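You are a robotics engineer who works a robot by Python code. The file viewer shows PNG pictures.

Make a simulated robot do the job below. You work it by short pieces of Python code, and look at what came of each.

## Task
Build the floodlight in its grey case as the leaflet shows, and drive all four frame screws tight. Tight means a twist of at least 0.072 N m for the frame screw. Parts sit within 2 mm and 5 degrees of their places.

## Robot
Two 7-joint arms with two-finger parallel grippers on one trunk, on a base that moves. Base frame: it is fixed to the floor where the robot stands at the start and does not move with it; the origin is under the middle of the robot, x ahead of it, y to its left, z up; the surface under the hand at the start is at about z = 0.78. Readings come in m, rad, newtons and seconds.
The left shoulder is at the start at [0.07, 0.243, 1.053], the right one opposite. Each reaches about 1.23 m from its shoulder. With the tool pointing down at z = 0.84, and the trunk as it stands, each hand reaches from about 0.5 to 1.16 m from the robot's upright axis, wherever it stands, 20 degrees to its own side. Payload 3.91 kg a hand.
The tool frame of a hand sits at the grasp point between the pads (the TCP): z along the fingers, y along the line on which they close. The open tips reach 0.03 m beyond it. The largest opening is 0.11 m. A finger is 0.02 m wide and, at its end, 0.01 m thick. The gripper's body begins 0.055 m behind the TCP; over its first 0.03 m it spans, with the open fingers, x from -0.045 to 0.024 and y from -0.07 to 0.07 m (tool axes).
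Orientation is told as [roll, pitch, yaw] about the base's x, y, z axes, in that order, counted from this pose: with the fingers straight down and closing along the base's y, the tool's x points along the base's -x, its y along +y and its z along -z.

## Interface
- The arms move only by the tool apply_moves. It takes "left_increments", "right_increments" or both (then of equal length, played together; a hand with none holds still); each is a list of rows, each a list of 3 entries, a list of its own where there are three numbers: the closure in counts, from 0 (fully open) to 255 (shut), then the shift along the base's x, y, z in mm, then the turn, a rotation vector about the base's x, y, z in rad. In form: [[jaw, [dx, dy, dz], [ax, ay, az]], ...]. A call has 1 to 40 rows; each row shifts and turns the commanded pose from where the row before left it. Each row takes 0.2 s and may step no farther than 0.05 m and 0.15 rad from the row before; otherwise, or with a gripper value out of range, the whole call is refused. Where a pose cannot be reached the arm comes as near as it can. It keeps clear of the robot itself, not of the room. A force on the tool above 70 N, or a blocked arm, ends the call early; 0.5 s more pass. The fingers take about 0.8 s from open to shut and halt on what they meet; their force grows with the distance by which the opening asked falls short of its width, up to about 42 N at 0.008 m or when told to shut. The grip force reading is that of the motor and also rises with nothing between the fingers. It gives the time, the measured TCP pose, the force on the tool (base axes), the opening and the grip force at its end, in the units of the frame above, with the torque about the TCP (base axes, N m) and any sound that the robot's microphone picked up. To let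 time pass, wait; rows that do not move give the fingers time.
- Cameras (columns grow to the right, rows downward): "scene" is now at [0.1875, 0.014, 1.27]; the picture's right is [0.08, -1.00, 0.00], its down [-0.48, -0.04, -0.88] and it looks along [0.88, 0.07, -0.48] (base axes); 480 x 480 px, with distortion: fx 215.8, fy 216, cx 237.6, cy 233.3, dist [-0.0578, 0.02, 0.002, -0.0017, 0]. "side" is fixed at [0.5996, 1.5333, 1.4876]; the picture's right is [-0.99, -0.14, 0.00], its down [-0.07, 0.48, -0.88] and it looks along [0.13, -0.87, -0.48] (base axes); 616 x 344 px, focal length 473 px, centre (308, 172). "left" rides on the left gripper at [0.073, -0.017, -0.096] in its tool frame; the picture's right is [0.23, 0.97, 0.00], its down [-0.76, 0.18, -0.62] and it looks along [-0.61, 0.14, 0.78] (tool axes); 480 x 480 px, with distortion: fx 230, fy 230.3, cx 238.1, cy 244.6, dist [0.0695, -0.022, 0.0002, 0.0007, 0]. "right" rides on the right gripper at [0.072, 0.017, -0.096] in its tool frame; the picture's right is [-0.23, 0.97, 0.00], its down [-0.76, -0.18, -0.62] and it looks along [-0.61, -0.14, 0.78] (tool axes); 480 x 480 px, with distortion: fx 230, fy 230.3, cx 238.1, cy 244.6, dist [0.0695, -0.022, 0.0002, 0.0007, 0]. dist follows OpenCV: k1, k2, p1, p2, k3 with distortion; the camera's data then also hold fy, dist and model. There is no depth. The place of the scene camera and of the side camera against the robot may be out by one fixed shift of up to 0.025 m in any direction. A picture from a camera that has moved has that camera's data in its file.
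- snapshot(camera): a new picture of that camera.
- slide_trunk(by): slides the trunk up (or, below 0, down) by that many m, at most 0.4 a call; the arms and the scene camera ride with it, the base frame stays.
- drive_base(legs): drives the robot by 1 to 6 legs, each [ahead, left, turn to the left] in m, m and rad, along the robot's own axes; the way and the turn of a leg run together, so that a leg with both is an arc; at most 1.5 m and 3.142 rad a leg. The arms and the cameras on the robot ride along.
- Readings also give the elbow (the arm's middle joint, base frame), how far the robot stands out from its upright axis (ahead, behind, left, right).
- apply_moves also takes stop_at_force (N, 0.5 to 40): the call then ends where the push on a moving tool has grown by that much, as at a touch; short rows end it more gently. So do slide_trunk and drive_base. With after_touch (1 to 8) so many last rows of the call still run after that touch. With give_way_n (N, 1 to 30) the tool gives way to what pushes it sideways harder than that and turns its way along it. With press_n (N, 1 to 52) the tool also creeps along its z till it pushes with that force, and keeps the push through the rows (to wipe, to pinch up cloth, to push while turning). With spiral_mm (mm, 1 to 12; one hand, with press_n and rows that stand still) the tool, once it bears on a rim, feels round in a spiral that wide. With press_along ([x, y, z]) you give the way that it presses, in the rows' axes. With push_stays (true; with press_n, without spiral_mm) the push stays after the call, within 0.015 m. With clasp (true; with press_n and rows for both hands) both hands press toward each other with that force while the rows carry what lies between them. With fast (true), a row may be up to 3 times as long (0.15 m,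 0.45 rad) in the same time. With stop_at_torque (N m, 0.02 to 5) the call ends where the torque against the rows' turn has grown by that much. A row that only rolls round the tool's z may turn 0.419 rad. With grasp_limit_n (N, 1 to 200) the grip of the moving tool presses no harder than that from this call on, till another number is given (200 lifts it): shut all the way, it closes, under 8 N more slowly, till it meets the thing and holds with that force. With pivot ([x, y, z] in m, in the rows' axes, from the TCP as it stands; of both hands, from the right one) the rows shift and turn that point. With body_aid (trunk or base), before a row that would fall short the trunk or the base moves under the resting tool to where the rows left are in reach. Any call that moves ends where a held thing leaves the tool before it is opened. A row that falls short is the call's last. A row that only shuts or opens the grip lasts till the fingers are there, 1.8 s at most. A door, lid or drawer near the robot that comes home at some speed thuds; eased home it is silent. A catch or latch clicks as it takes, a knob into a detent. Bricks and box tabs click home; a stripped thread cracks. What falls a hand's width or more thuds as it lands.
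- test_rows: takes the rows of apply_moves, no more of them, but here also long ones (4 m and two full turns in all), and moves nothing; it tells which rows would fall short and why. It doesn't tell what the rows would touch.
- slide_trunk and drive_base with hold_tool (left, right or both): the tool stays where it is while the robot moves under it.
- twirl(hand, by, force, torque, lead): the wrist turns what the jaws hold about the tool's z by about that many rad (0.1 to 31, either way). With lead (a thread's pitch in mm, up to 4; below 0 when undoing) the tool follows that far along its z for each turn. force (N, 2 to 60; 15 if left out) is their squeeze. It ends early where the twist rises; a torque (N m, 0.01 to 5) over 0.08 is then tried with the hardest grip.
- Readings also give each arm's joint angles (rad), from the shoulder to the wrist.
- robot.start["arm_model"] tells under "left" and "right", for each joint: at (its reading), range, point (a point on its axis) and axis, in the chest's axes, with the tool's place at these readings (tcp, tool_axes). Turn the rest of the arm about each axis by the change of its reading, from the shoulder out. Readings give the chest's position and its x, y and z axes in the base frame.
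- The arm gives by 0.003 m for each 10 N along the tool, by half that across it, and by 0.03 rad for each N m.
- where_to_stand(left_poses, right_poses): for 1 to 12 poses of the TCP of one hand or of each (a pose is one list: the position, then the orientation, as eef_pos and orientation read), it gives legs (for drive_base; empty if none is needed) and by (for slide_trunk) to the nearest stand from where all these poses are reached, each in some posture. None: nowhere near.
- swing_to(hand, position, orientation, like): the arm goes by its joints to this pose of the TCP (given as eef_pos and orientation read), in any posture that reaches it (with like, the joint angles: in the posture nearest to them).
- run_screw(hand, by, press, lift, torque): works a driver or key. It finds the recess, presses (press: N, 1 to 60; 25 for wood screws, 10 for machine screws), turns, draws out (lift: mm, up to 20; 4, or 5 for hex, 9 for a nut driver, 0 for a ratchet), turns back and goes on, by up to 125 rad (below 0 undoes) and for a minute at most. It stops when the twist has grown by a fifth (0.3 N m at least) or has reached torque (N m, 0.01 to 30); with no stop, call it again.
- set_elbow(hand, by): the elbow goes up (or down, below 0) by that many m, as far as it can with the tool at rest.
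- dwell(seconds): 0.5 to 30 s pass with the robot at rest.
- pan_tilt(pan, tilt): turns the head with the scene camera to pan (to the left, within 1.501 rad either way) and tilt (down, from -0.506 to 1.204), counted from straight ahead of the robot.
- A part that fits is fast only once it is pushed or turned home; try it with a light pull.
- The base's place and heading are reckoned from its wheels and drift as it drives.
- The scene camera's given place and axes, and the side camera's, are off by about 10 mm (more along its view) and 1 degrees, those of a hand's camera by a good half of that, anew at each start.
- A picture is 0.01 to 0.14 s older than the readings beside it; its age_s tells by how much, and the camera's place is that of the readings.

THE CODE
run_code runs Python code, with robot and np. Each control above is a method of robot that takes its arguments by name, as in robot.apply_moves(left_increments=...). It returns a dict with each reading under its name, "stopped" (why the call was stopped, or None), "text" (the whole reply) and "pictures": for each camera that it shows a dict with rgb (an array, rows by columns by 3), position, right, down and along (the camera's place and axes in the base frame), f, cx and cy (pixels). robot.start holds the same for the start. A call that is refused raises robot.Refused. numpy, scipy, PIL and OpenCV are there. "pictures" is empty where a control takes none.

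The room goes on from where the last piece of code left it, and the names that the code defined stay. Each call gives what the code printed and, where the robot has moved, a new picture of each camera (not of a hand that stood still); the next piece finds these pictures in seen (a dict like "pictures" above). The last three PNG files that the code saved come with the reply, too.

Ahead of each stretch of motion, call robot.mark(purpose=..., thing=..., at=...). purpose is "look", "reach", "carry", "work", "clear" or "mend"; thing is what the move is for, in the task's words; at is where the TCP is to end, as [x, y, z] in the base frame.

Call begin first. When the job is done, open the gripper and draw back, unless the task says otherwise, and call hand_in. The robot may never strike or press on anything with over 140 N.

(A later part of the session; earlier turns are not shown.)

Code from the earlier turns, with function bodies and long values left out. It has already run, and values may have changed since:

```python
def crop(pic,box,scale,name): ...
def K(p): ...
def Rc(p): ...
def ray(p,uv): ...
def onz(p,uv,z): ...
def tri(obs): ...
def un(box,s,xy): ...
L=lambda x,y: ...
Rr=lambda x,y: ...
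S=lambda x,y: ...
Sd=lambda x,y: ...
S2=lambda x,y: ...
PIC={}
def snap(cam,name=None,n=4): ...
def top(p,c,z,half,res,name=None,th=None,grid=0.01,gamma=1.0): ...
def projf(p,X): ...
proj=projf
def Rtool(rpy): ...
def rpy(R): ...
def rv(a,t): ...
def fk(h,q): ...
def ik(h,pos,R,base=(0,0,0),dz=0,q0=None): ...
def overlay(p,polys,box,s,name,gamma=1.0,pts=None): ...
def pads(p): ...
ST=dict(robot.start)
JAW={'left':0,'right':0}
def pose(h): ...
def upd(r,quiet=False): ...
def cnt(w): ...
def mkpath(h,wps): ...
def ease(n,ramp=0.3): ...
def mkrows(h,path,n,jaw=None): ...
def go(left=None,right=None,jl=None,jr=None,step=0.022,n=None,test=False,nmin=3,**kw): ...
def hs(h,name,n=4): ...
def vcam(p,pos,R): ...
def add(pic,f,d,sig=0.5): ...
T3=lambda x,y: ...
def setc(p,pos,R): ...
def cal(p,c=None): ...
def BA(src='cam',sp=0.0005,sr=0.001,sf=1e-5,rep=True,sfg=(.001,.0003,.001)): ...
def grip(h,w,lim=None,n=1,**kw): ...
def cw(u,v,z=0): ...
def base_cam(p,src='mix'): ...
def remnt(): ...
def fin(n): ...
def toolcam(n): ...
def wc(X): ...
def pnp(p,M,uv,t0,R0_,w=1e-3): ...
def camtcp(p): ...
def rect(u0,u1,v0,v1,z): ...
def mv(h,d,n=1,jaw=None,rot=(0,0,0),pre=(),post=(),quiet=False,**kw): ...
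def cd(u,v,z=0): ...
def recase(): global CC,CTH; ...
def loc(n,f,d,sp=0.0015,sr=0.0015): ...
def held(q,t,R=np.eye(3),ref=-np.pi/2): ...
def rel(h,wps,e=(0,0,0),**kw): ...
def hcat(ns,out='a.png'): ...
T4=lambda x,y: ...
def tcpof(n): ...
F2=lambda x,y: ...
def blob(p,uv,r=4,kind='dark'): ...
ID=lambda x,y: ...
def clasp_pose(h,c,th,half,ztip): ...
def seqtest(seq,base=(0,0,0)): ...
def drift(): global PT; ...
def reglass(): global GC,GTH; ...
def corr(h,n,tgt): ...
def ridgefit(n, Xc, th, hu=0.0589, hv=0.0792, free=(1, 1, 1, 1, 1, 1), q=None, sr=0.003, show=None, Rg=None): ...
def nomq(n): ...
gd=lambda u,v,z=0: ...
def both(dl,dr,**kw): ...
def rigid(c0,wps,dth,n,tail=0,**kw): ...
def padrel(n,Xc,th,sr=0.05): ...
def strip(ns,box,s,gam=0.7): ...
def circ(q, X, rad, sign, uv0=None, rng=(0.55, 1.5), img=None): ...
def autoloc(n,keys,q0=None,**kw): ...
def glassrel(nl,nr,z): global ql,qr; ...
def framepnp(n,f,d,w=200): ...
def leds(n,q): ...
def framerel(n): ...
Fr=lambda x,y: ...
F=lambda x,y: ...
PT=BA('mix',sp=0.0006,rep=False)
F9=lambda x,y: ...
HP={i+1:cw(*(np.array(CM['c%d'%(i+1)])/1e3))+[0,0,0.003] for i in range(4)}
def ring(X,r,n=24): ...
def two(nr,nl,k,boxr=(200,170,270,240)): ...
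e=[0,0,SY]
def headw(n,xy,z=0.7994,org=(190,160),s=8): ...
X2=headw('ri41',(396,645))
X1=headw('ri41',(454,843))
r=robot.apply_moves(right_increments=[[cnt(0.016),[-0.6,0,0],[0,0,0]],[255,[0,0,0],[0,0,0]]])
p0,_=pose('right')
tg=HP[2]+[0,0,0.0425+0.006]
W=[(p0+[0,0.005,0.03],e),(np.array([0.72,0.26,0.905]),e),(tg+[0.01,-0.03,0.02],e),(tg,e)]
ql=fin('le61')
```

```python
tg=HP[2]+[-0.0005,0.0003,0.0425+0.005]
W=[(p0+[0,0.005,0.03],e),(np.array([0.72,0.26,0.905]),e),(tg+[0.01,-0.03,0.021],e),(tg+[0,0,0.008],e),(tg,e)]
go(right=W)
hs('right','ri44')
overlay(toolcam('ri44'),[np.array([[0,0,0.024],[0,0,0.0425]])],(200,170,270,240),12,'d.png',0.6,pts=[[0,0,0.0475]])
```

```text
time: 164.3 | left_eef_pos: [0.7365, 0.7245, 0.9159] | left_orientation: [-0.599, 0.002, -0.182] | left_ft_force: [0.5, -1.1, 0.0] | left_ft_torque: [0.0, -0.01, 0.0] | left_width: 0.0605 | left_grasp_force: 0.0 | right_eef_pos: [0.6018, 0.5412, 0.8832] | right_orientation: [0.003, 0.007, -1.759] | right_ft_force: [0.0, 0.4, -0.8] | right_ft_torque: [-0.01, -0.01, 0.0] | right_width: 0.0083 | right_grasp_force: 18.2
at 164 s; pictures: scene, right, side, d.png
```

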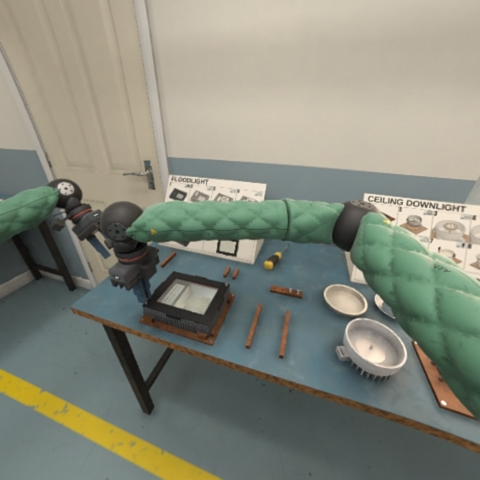

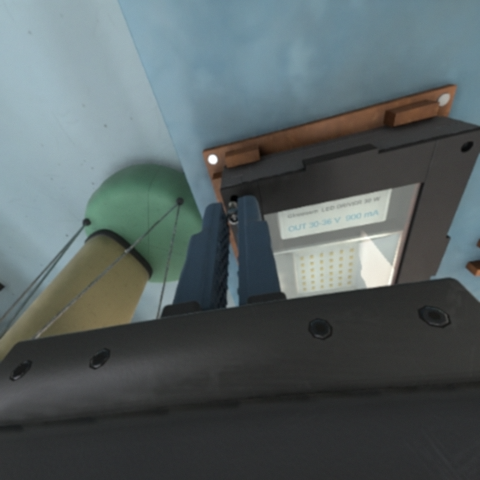

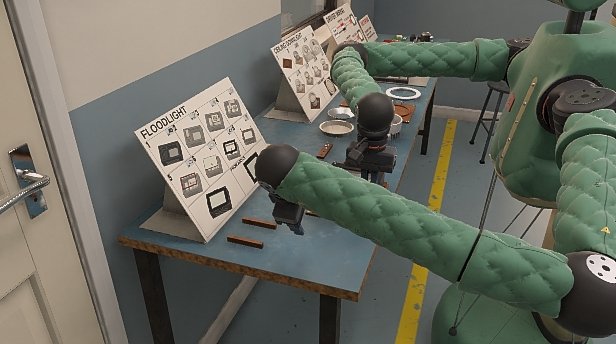

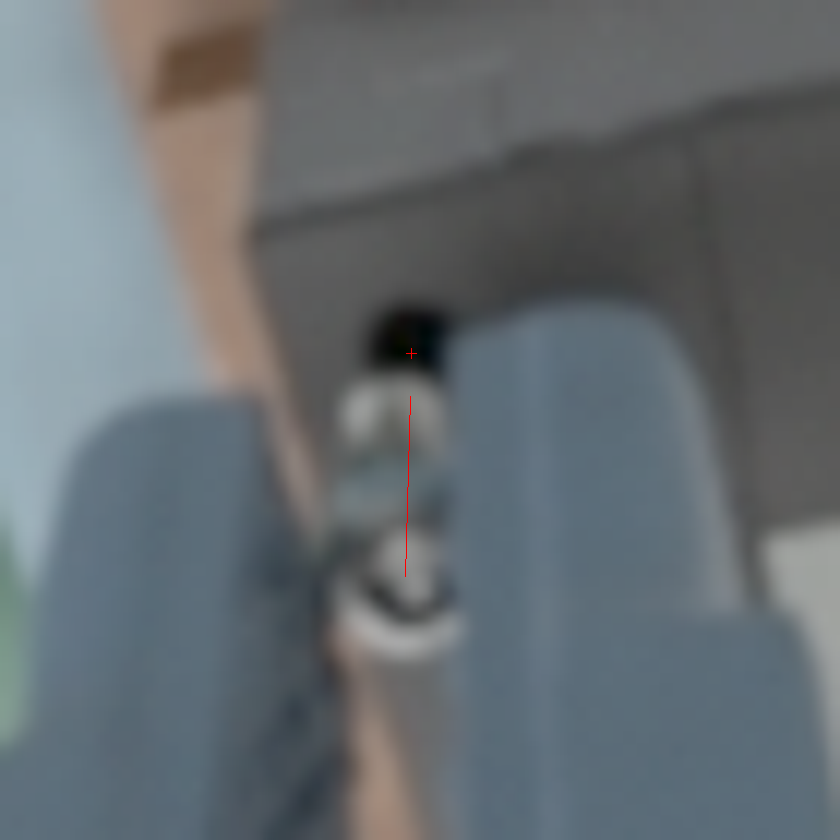

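```python
mv('right',[0.9,0.4,-3.5],2)
hs('right','ri45')
def tipv(n,name='d.png'): overlay(toolcam(n),[],(200,170,270,240),12,name,0.6,pts=[[0,0,0.0425]])
tipv('ri45')
```

```text
time: 165.1 | left_eef_pos: [0.7366, 0.7245, 0.9158] | left_orientation: [-0.599, 0.002, -0.182] | left_ft_force: [-0.8, -0.3, -1.1] | left_ft_torque: [-0.04, 0.01, 0.02] | left_width: 0.0605 | left_grasp_force: 0.0 | right_eef_pos: [0.6031, 0.5422, 0.8819] | right_orientation: [0.001, 0.007, -1.759] | right_ft_force: [1.0, -0.2, 0.2] | right_ft_torque: [-0.06, -0.03, 0.0] | right_width: 0.0083 | right_grasp_force: 18.3
at 165 s; pictures: scene, side, d.png
```

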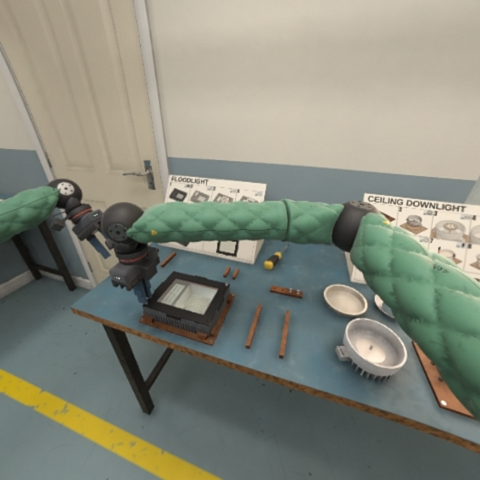

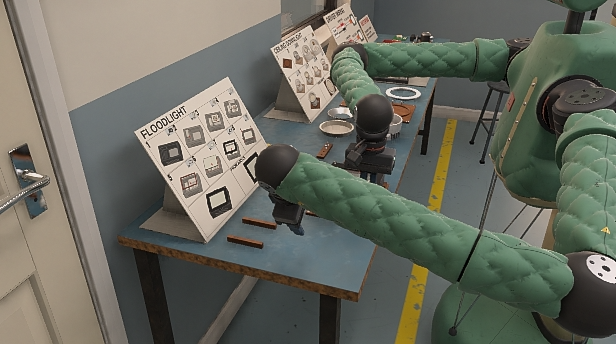

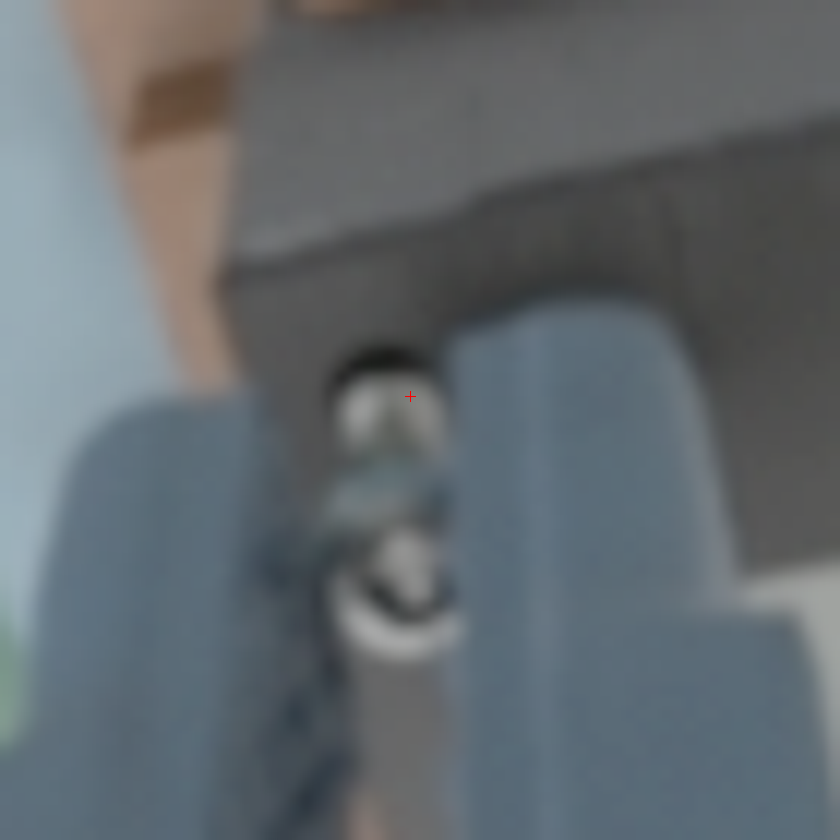

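```python
mv('right',[0,0,-12],12,pre=[[-0.3,0,-0.8]],stop_at_force=3)
hs('right','ri46');tipv('ri46')
```

```text
time: 168.2 | left_eef_pos: [0.7366, 0.7246, 0.9157] | left_orientation: [-0.599, 0.002, -0.182] | left_ft_force: [0.1, 0.6, -0.1] | left_ft_torque: [0.01, 0.04, -0.01] | left_width: 0.0605 | left_grasp_force: 0.0 | right_eef_pos: [0.6035, 0.5416, 0.8668] | right_orientation: [-0.001, 0.007, -1.758] | right_ft_force: [-0.8, 1.2, -1.3] | right_ft_torque: [0.04, 0.02, 0.02] | right_width: 0.0083 | right_grasp_force: 17.9 | stopped in row 13 (right hand): the force on the tool changed by as much as was asked; the commanded pose now lies on the row's line, as far along as the tool got
at 168 s; pictures: scene, right, side, d.png
```

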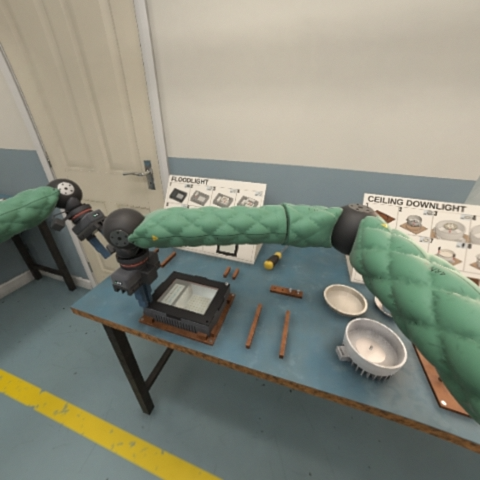

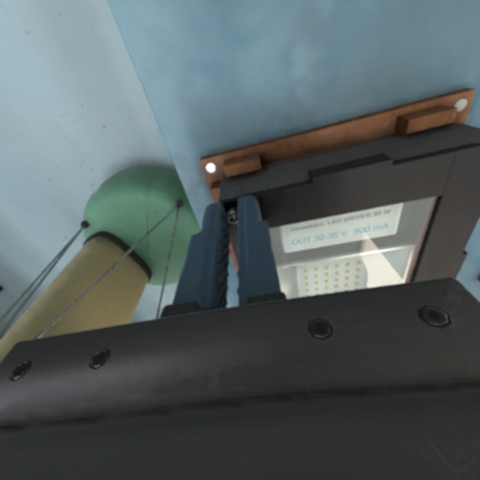

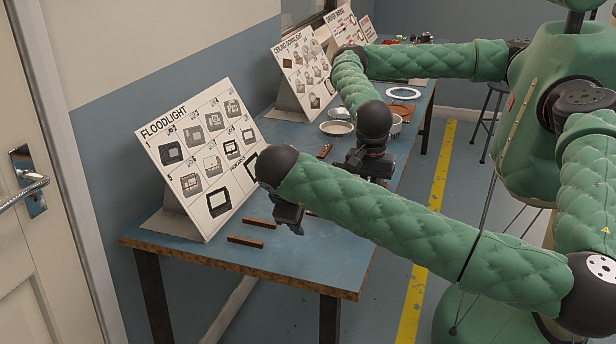

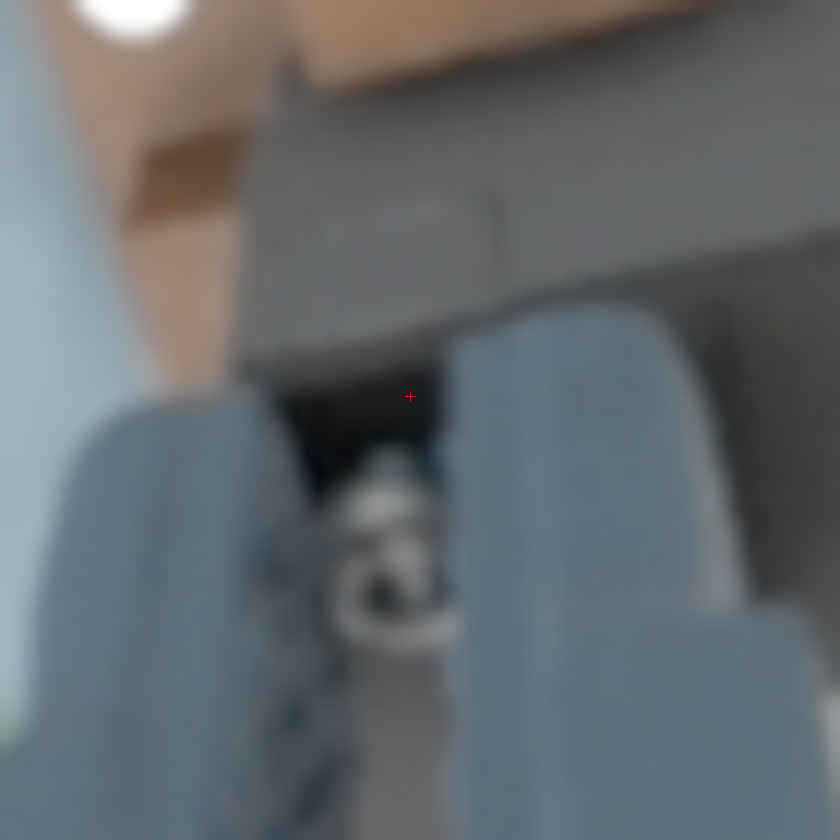

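```python
p0,_=pose('right')
robot.mark(purpose='clear',thing='frame screw 2',at=(p0+[0,0,0.02]).tolist())
grip('right',0.02)
hs('right','ri47');tipv('ri47','a.png')
tg=X2+[0,0,0.0253]
robot.mark(purpose='reach',thing='frame screw 3',at=tg.tolist())
go(right=[(p0+[0,0,0.018],e),(p0+[0.012,-0.03,0.03],e),(np.array([0.69,0.30,0.895]),e),(tg+[-0.004,0.012,0.042],e),(tg+[0,0,0.02],e),(tg,e)])
hs('right','ri48')
overlay(toolcam('ri48'),[],(190,160,280,280),7,'b.png',0.7,pts=[[0,0,0.0255]]);hcat(['a.png','b.png'],'c.png')
```

```text
time: 168.8 | left_eef_pos: [0.7366, 0.7244, 0.9159] | left_orientation: [-0.599, 0.002, -0.182] | left_ft_force: [-1.1, 0.3, 0.2] | left_mean force: [-0.17, -0.16, -0.14] | left_ft_torque: [0.0, -0.02, 0.01] | left_width: 0.0605 | left_grasp_force: 0.1 | right_eef_pos: [0.6048, 0.5415, 0.8691] | right_orientation: [-0.001, 0.007, -1.758] | right_ft_force: [0.6, 0.5, 0.3] | right_mean force: [-0.76, 0.16, -0.51] | right_ft_torque: [0.01, -0.02, 0.01] | right_width: 0.02 | right_grasp_force: 0.0
time: 173.4 | left_eef_pos: [0.7366, 0.7245, 0.9158] | left_orientation: [-0.599, 0.002, -0.182] | left_ft_force: [1.1, 0.5, -0.4] | left_ft_torque: [-0.01, 0.02, -0.01] | left_width: 0.0605 | left_grasp_force: 0.1 | right_eef_pos: [0.7485, 0.1539, 0.8269] | right_orientation: [0.002, -0.004, -1.759] | right_ft_force: [0.7, -0.8, 0.3] | right_ft_torque: [0.0, 0.04, 0.02] | right_width: 0.02 | right_grasp_force: 0.0
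at 173 s; pictures: scene, right, side, c.png
```

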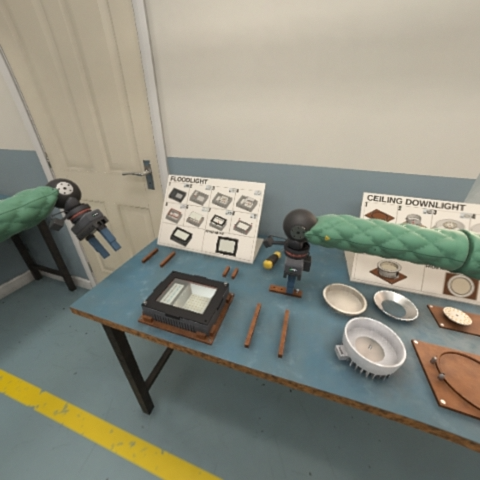

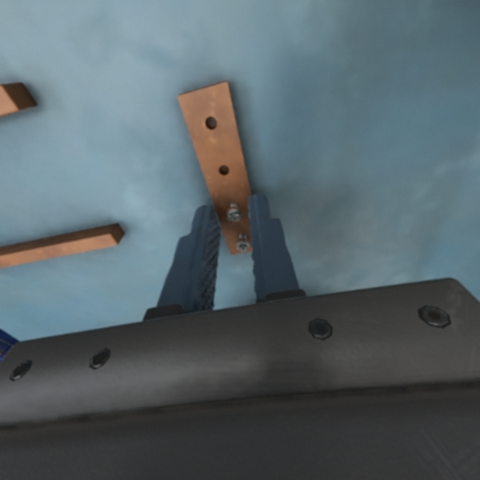

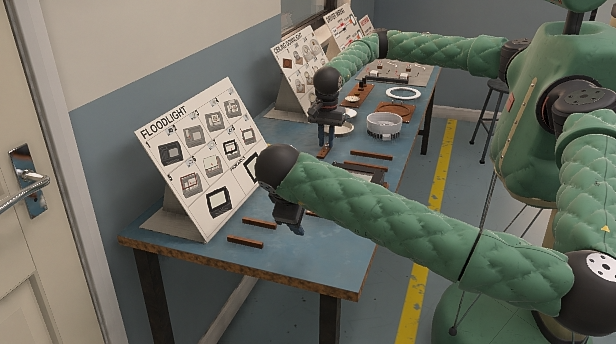

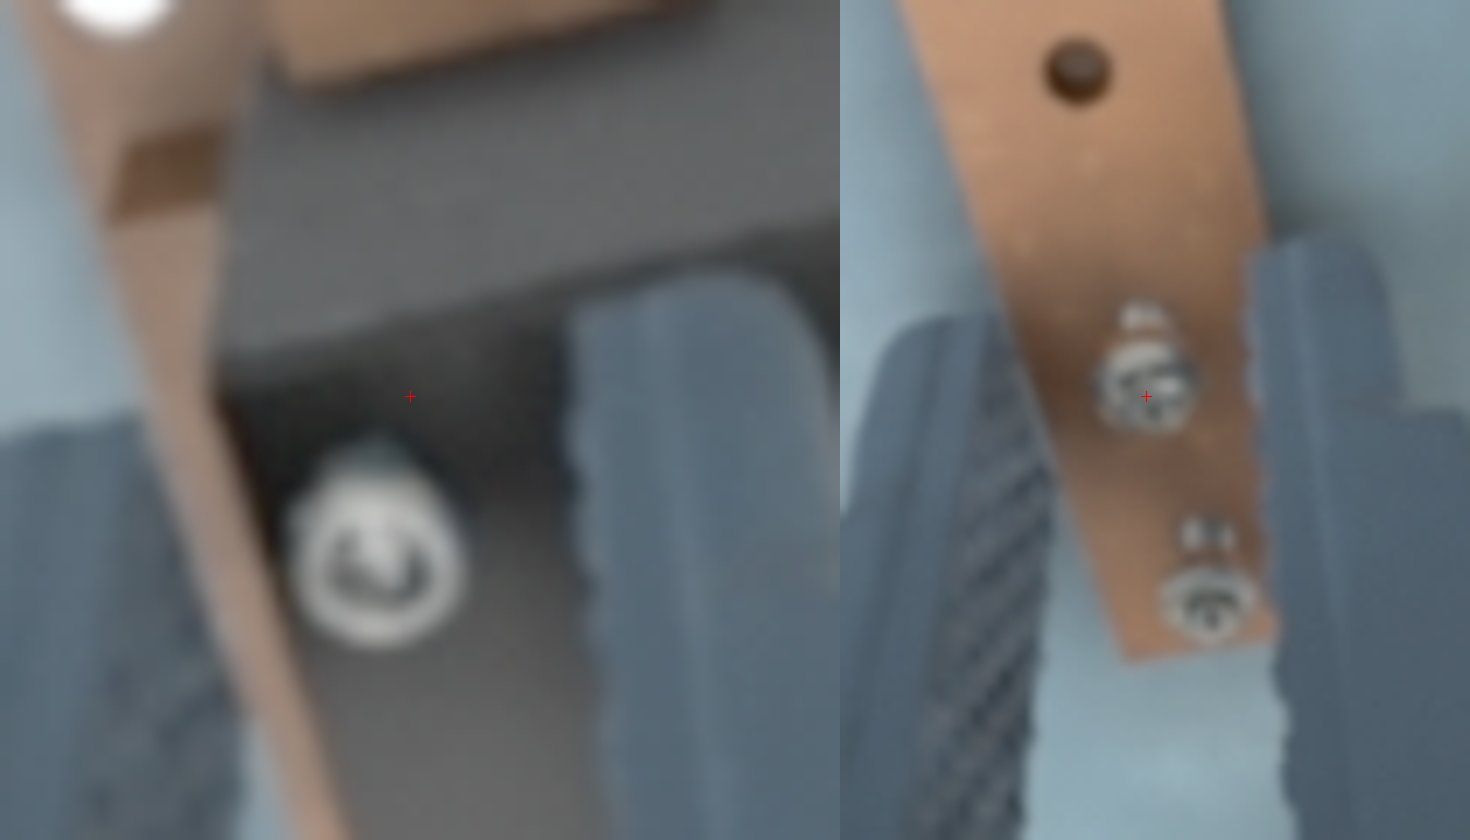

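```python
r=robot.apply_moves(right_increments=[[cnt(0.016),[0,0,-0.8],[0,0,0]],[255,[0,0,0],[0,0,0]]]);JAW['right']=255;upd(r)
robot.mark(purpose='carry',thing='frame screw 3',at=(HP[1]+[0,0,0.032]).tolist())
assert 0.006<ST['right_width']<0.010
mv('right',[0,0,18],3)
assert 0.006<ST['right_width']<0.010
p0,_=pose('right');tg=HP[1]+[-0.0002,-0.0003,0.0425+0.004]
go(right=[(p0+[0,0.005,0.03],e),(np.array([0.69,0.23,0.902]),e),(tg+[0.02,-0.025,0.02],e),(tg+[0,0,0.008],e),(tg,e)])
hs('right','ri49');tipv('ri49')
```

```text
time: 174.8 | left_eef_pos: [0.7366, 0.7245, 0.9159] | left_orientation: [-0.599, 0.002, -0.182] | left_ft_force: [-0.4, -0.1, 0.1] | left_ft_torque: [0.0, 0.0, 0.02] | left_width: 0.0605 | left_grasp_force: 0.2 | right_eef_pos: [0.7494, 0.1544, 0.8239] | right_orientation: [0.0, -0.009, -1.76] | right_ft_force: [-0.7, -0.1, 1.2] | right_ft_torque: [-0.04, 0.0, 0.01] | right_width: 0.0082 | right_grasp_force: 21.9
time: 175.9 | left_eef_pos: [0.7366, 0.7245, 0.9158] | left_orientation: [-0.599, 0.002, -0.182] | left_ft_force: [0.0, -0.2, 0.0] | left_ft_torque: [0.0, 0.01, 0.0] | left_width: 0.0605 | left_grasp_force: 0.1 | right_eef_pos: [0.7485, 0.1534, 0.8432] | right_orientation: [0.0, -0.007, -1.76] | right_ft_force: [0.3, -0.6, -0.5] | right_ft_torque: [0.01, 0.01, -0.01] | right_width: 0.0082 | right_grasp_force: 21.2
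time: 179.2 | left_eef_pos: [0.7366, 0.7244, 0.9159] | left_orientation: [-0.599, 0.002, -0.182] | left_ft_force: [-0.3, 0.6, 0.1] | left_ft_torque: [0.01, 0.03, -0.04] | left_width: 0.0605 | left_grasp_force: 0.0 | right_eef_pos: [0.5719, 0.3716, 0.8805] | right_orientation: [0.006, 0.001, -1.76] | right_ft_force: [-0.1, 0.0, -0.8] | right_ft_torque: [0.03, 0.01, 0.02] | right_width: 0.0082 | right_grasp_force: 22.3
at 179 s; pictures: scene, right, side, d.png
```

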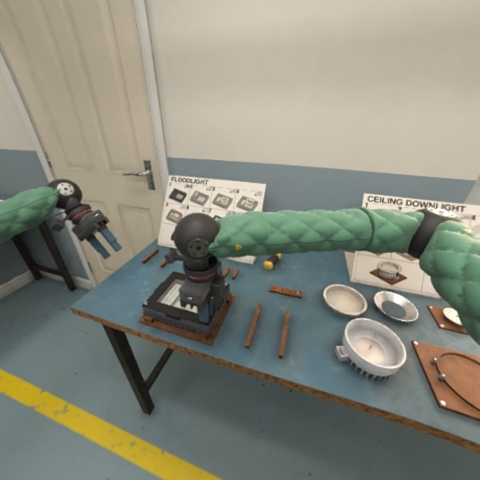

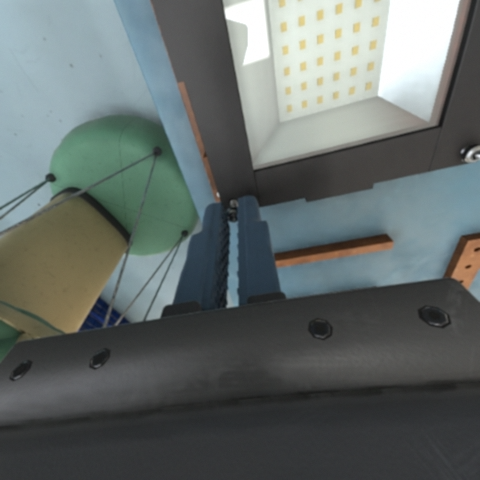

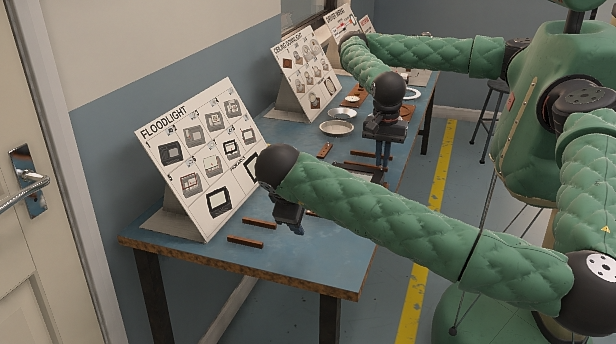

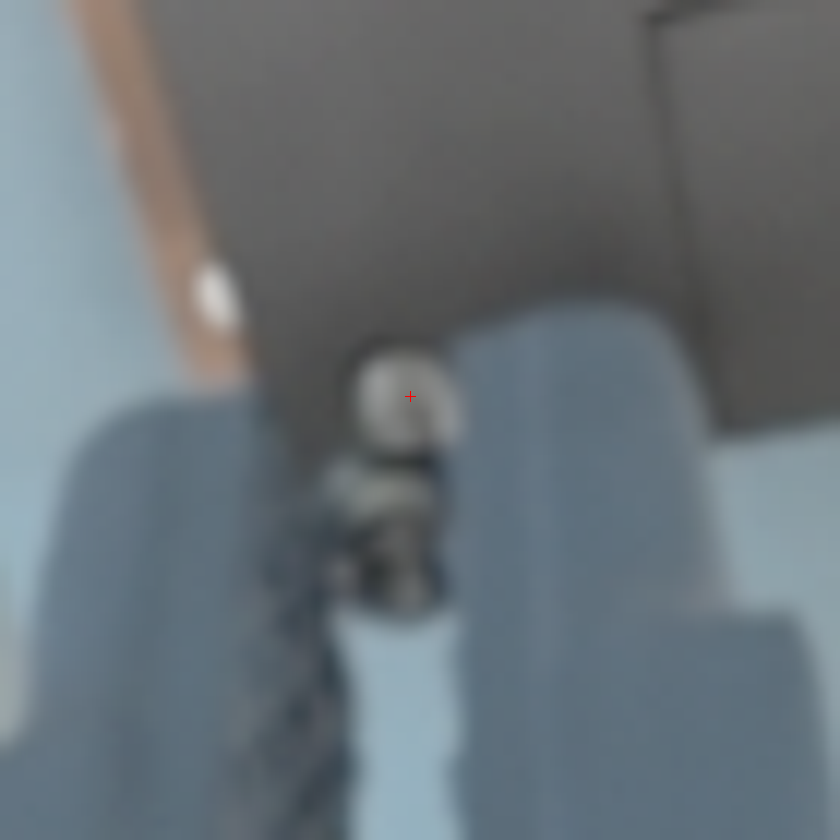

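```python
mv('right',[0,0,-14],14,pre=[[-0.3,-0.7,-0.6],[0,0,-0.7]],stop_at_force=3)
hs('right','ri50');tipv('ri50')
```

```text
time: 182.7 | left_eef_pos: [0.7366, 0.7246, 0.9157] | left_orientation: [-0.599, 0.002, -0.182] | left_ft_force: [-0.2, 0.2, 0.3] | left_ft_torque: [0.0, 0.01, -0.01] | left_width: 0.0605 | left_grasp_force: 0.1 | right_eef_pos: [0.5702, 0.3703, 0.8678] | right_orientation: [0.004, 0.002, -1.76] | right_ft_force: [-0.3, 0.4, 1.7] | right_ft_torque: [-0.01, 0.02, 0.01] | right_width: 0.0082 | right_grasp_force: 21.4 | stopped in row 15 (right hand): the force on the tool changed by as much as was asked; the commanded pose now lies on the row's line, as far along as the tool got
at 183 s; pictures: scene, right, side, d.png
```

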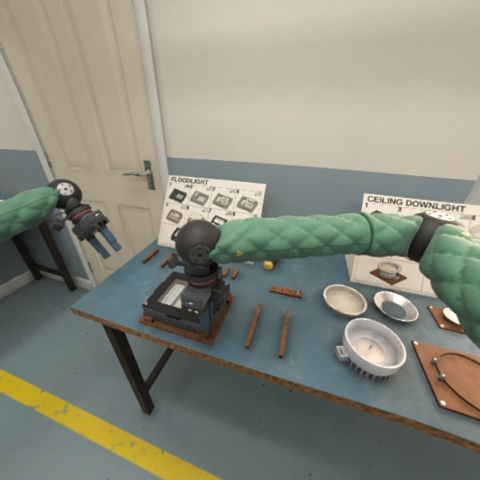

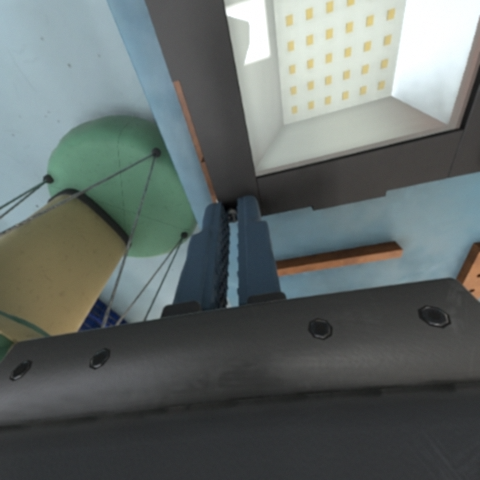

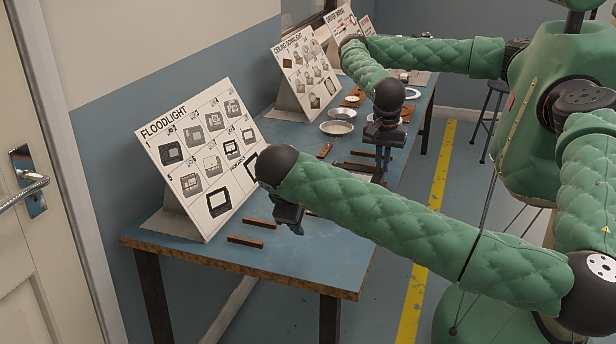

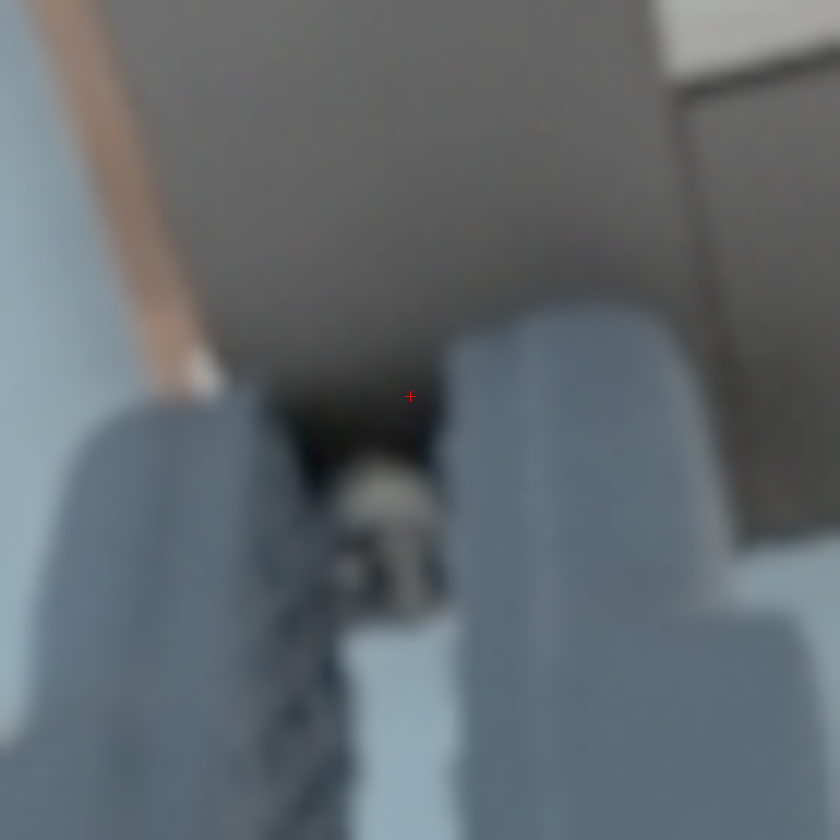

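```python
p0,_=pose('right')
robot.mark(purpose='clear',thing='frame screw 3',at=(p0+[0,0,0.02]).tolist())
grip('right',0.02)
hs('right','ri51');tipv('ri51','a.png')
tg=X1+[0,0,0.0251]
robot.mark(purpose='reach',thing='frame screw 4',at=tg.tolist())
go(right=[(p0+[0,0,0.016],e),(p0+[0.018,-0.025,0.024],e),(tg+[-0.012,0.016,0.042],e),(tg+[0,0,0.02],e),(tg,e)])
hs('right','ri52')
overlay(toolcam('ri52'),[],(190,160,280,280),7,'b.png',0.7,pts=[[0,0,0.0255]]);hcat(['a.png','b.png'],'c.png')
```

```text
time: 183.5 | left_eef_pos: [0.7366, 0.7245, 0.9159] | left_orientation: [-0.599, 0.002, -0.182] | left_ft_force: [0.0, 0.0, -0.6] | left_mean force: [-0.26, 0.08, -0.06] | left_ft_torque: [0.01, -0.03, 0.02] | left_width: 0.0605 | left_grasp_force: 0.0 | right_eef_pos: [0.5703, 0.3706, 0.8679] | right_orientation: [0.004, 0.001, -1.76] | right_ft_force: [0.0, 0.1, -0.1] | right_mean force: [-0.32, 0.53, 0.4] | right_ft_torque: [-0.01, -0.01, -0.01] | right_width: 0.0202 | right_grasp_force: 0.0
time: 187.1 | left_eef_pos: [0.7366, 0.7245, 0.9158] | left_orientation: [-0.599, 0.002, -0.182] | left_ft_force: [-0.6, -0.1, -0.3] | left_ft_torque: [0.03, -0.02, -0.01] | left_width: 0.0605 | left_grasp_force: 0.0 | right_eef_pos: [0.7449, 0.1306, 0.8241] | right_orientation: [0.0, 0.002, -1.76] | right_ft_force: [0.8, 0.5, 0.0] | right_ft_torque: [0.01, -0.02, 0.0] | right_width: 0.0202 | right_grasp_force: 0.1
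at 187 s; pictures: scene, right, side, c.png
```

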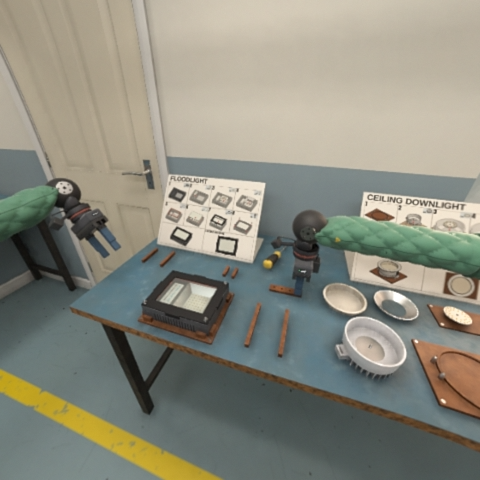

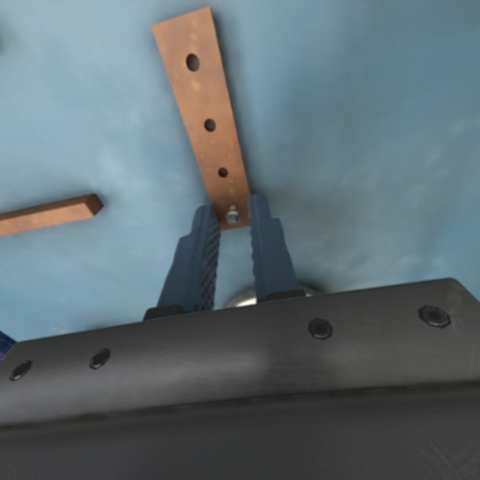

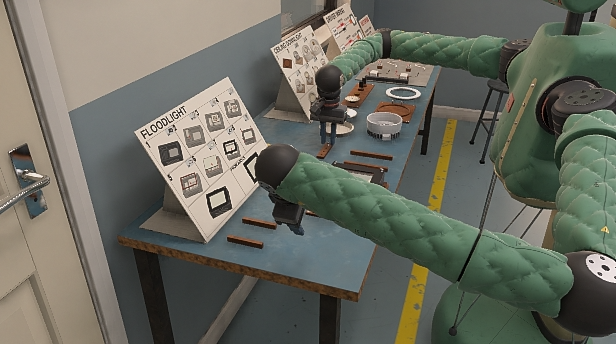

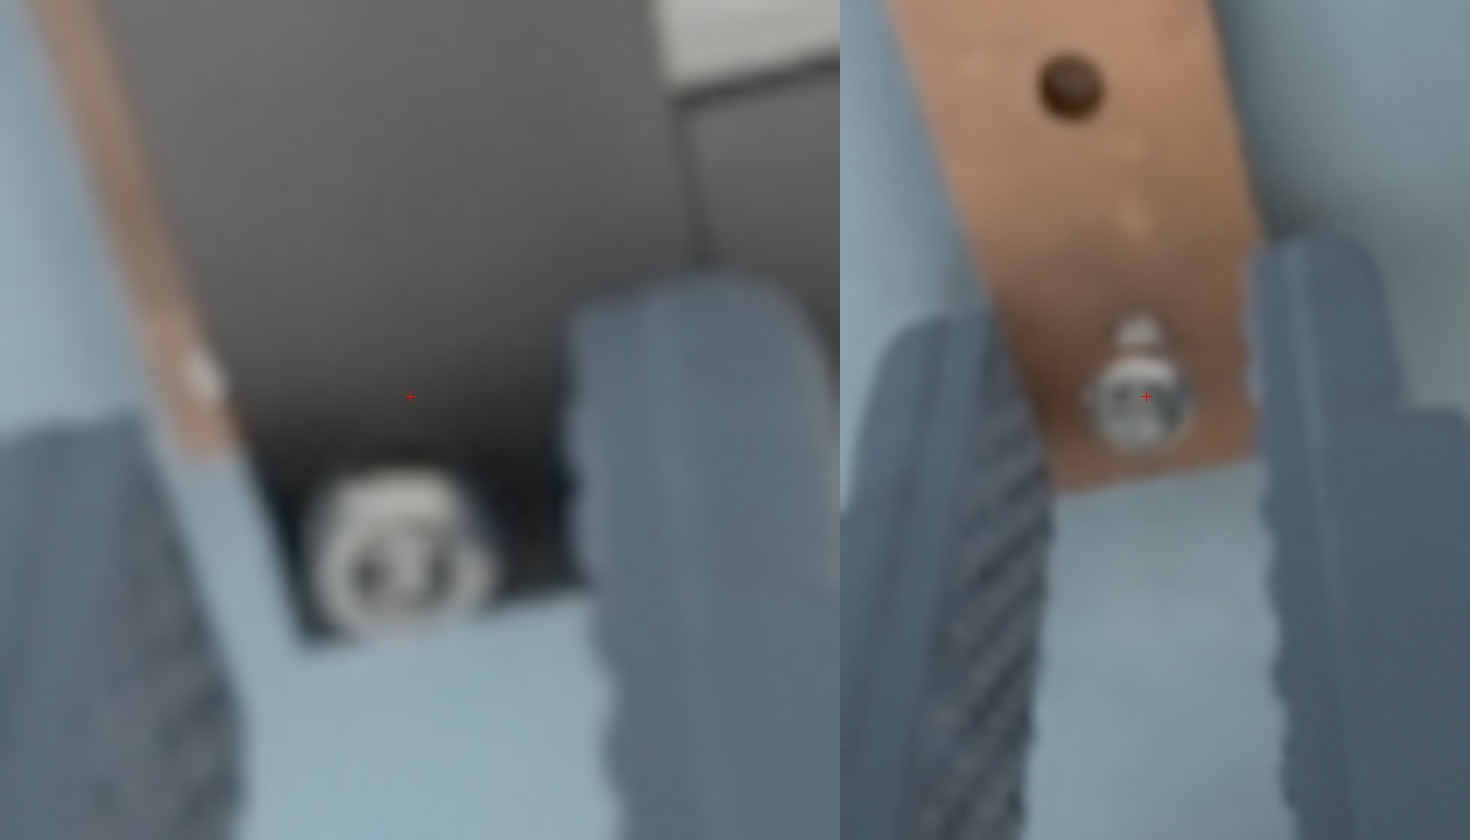

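```python
grip('right',255)
robot.mark(purpose='carry',thing='frame screw 4',at=(HP[3]+[0,0,0.032]).tolist())
assert 0.006<ST['right_width']<0.010
mv('right',[0,0,18],3)
assert 0.006<ST['right_width']<0.010
p0,_=pose('right');tg=HP[3]+[-0.0001,-0.0002,0.0425+0.004]
go(right=[(p0+[0,0.005,0.03],e),(np.array([0.742,0.23,0.902]),e),(tg+[0.001,-0.035,0.02],e),(tg+[0,0,0.008],e),(tg,e)])
hs('right','ri53');hs('left','le62');two('ri53','le62',3)
```

```text
time: 188.9 | left_eef_pos: [0.7366, 0.7246, 0.9158] | left_orientation: [-0.599, 0.002, -0.182] | left_ft_force: [-0.1, -0.4, 0.9] | left_mean force: [-0.08, -0.02, -0.1] | left_ft_torque: [-0.01, 0.0, -0.01] | left_width: 0.0605 | left_grasp_force: 0.0 | right_eef_pos: [0.7449, 0.1304, 0.8243] | right_orientation: [-0.006, 0.007, -1.757] | right_ft_force: [-0.6, 0.3, 1.2] | right_mean force: [-0.01, 0.2, 0.41] | right_ft_torque: [0.05, 0.0, 0.01] | right_width: 0.0082 | right_grasp_force: 15.9
time: 190.6 | left_eef_pos: [0.7366, 0.7245, 0.9158] | left_orientation: [-0.599, 0.002, -0.182] | left_ft_force: [0.3, -0.4, 0.9] | left_ft_torque: [0.02, -0.02, 0.0] | left_width: 0.0605 | left_grasp_force: 0.0 | right_eef_pos: [0.7455, 0.1317, 0.8418] | right_orientation: [-0.008, 0.005, -1.757] | right_ft_force: [0.3, -0.5, -0.7] | right_ft_torque: [0.01, 0.0, 0.01] | right_width: 0.0082 | right_grasp_force: 16.0
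time: 195.2 | left_eef_pos: [0.7365, 0.7247, 0.9158] | left_orientation: [-0.599, 0.002, -0.182] | left_ft_force: [0.3, -1.0, -1.0] | left_ft_torque: [0.01, 0.01, 0.02] | left_width: 0.0605 | left_grasp_force: 0.1 | right_eef_pos: [0.7342, 0.5145, 0.8801] | right_orientation: [0.003, 0.0, -1.759] | right_ft_force: [0.1, 0.2, 0.2] | right_ft_torque: [0.01, 0.04, -0.03] | right_width: 0.0082 | right_grasp_force: 16.5
at 195 s; pictures: scene, right, side, c.png
```

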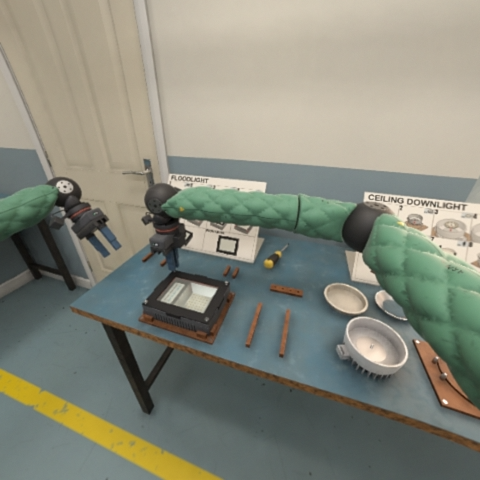

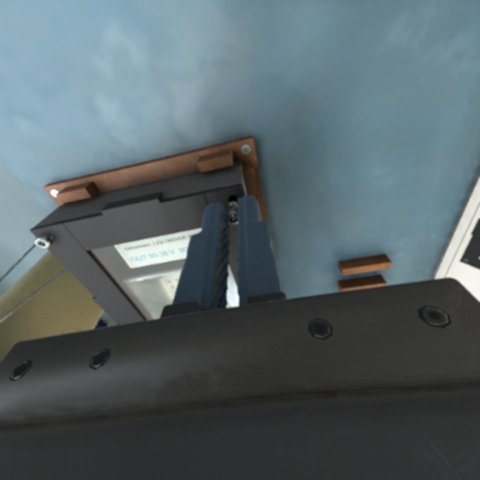

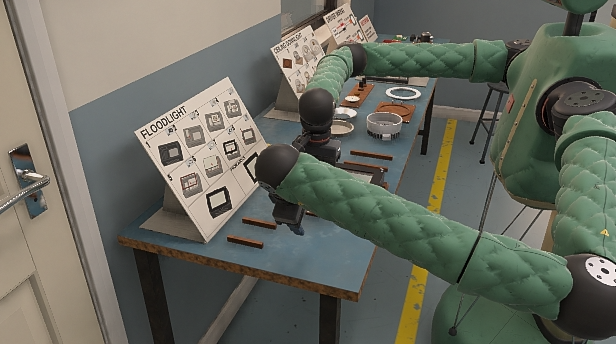

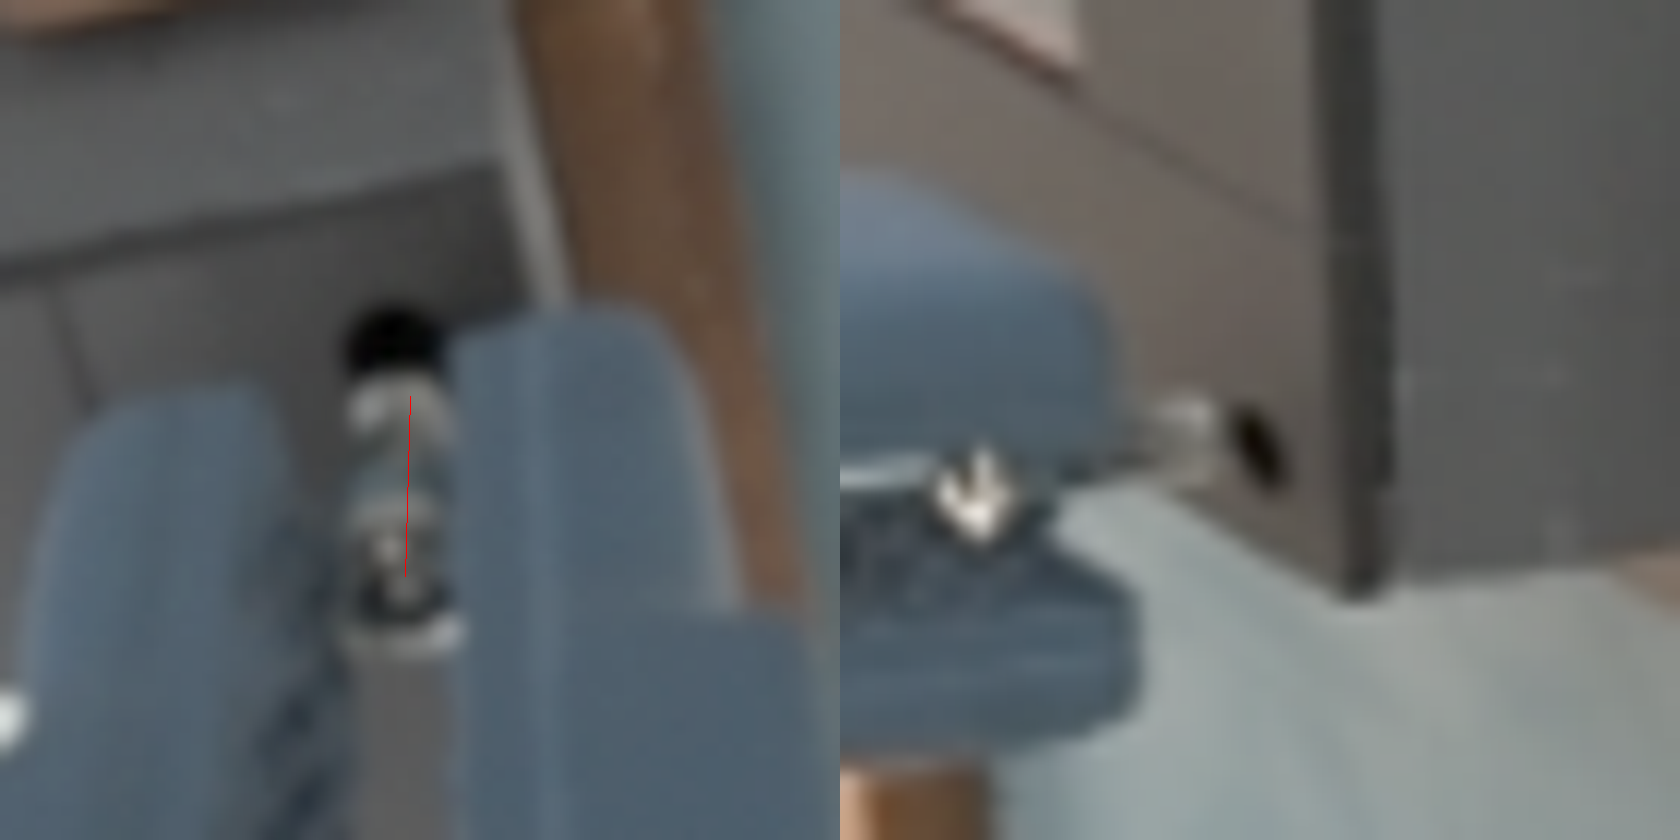

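```python
mv('right',[0.2,1.1,-1.5],2)
hs('right','ri54');hs('left','le63');two('ri54','le63',3)
```

```text
time: 195.9 | left_eef_pos: [0.7366, 0.7246, 0.9157] | left_orientation: [-0.599, 0.002, -0.182] | left_ft_force: [0.0, -0.4, 0.2] | left_ft_torque: [0.0, 0.0, -0.02] | left_width: 0.0605 | left_grasp_force: 0.1 | right_eef_pos: [0.735, 0.5169, 0.8784] | right_orientation: [0.003, -0.002, -1.759] | right_ft_force: [-0.1, 0.4, -0.4] | right_ft_torque: [0.01, 0.0, 0.03] | right_width: 0.0082 | right_grasp_force: 15.9
at 196 s; pictures: scene, side, c.png
```

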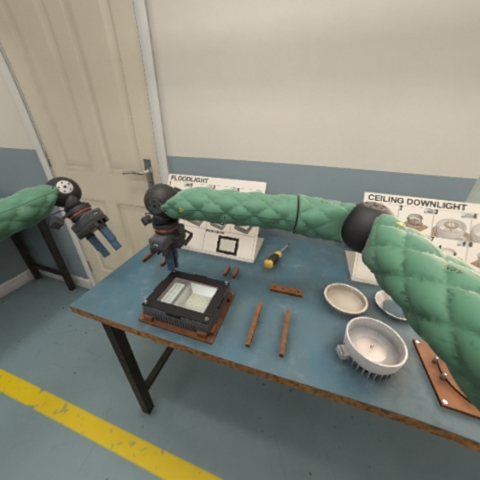

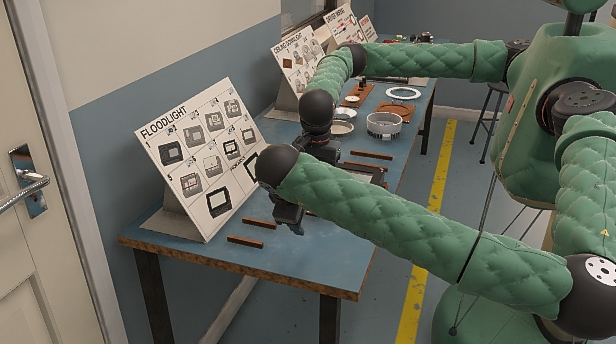

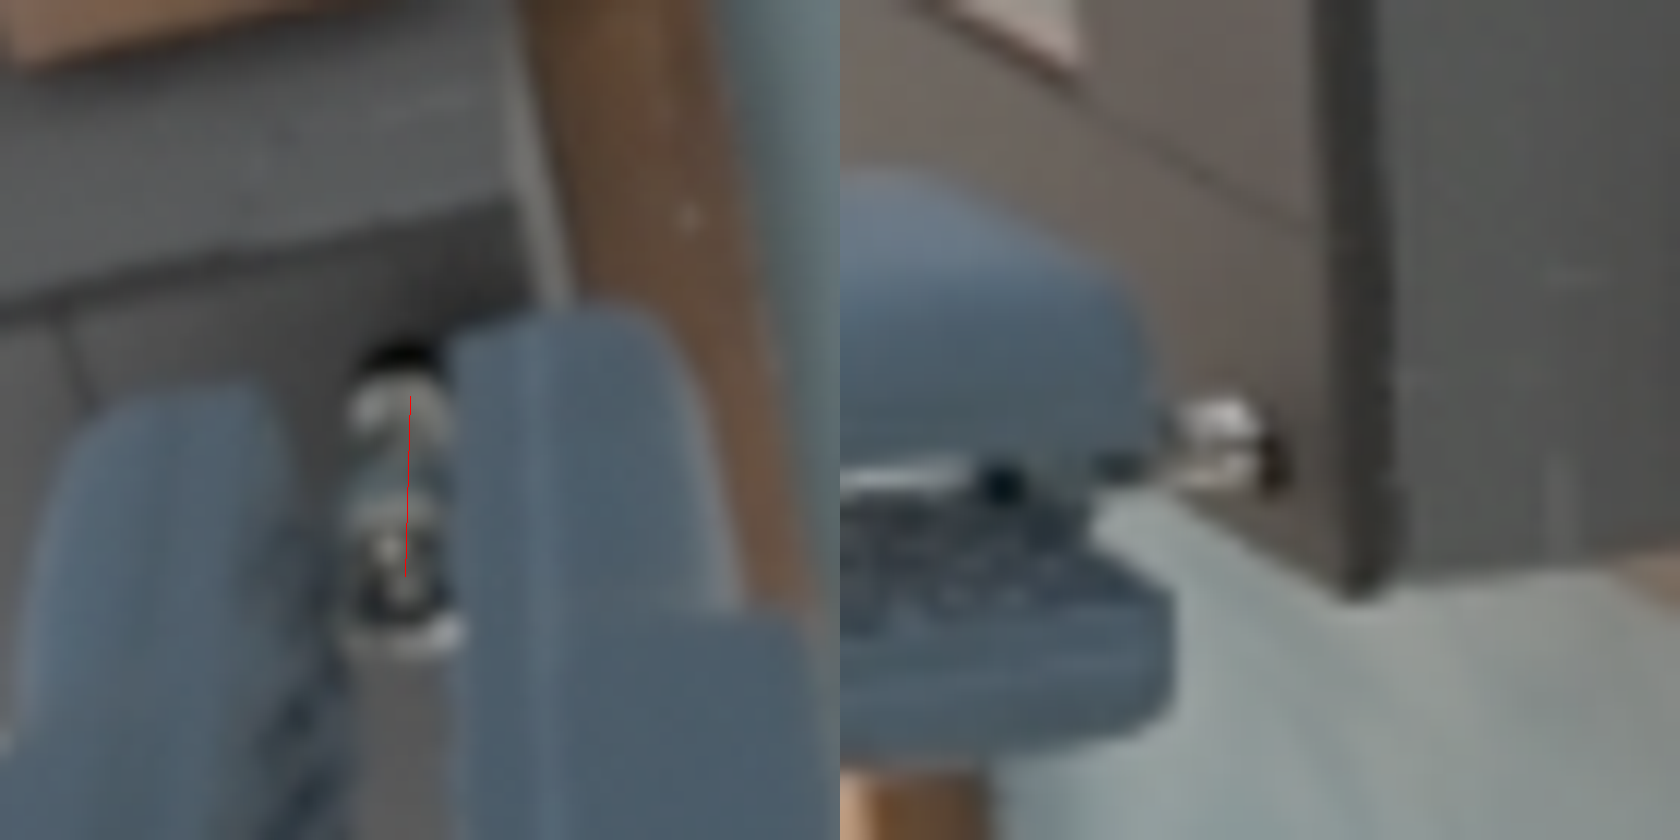

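```python
mv('right',[0,0,-14],14,pre=[[0.2,0.4,-0.6]],stop_at_force=3)
hs('right','ri55');hs('left','le64');two('ri55','le64',3)
```

```text
time: 197.2 | left_eef_pos: [0.7366, 0.7245, 0.9157] | left_orientation: [-0.599, 0.002, -0.182] | left_ft_force: [-0.3, 0.3, 0.7] | left_ft_torque: [-0.01, -0.03, -0.01] | left_width: 0.0605 | left_grasp_force: 0.0 | right_eef_pos: [0.7353, 0.5169, 0.8783] | right_orientation: [0.003, 0.0, -1.759] | right_ft_force: [-0.5, 0.7, 0.3] | right_ft_torque: [-0.01, -0.01, 0.02] | right_width: 0.0082 | right_grasp_force: 16.4 | stopped in row 4 (right hand): the force on the tool changed by as much as was asked; the commanded pose now lies on the row's line, as far along as the tool got
at 197 s; pictures: scene, side, c.png
```

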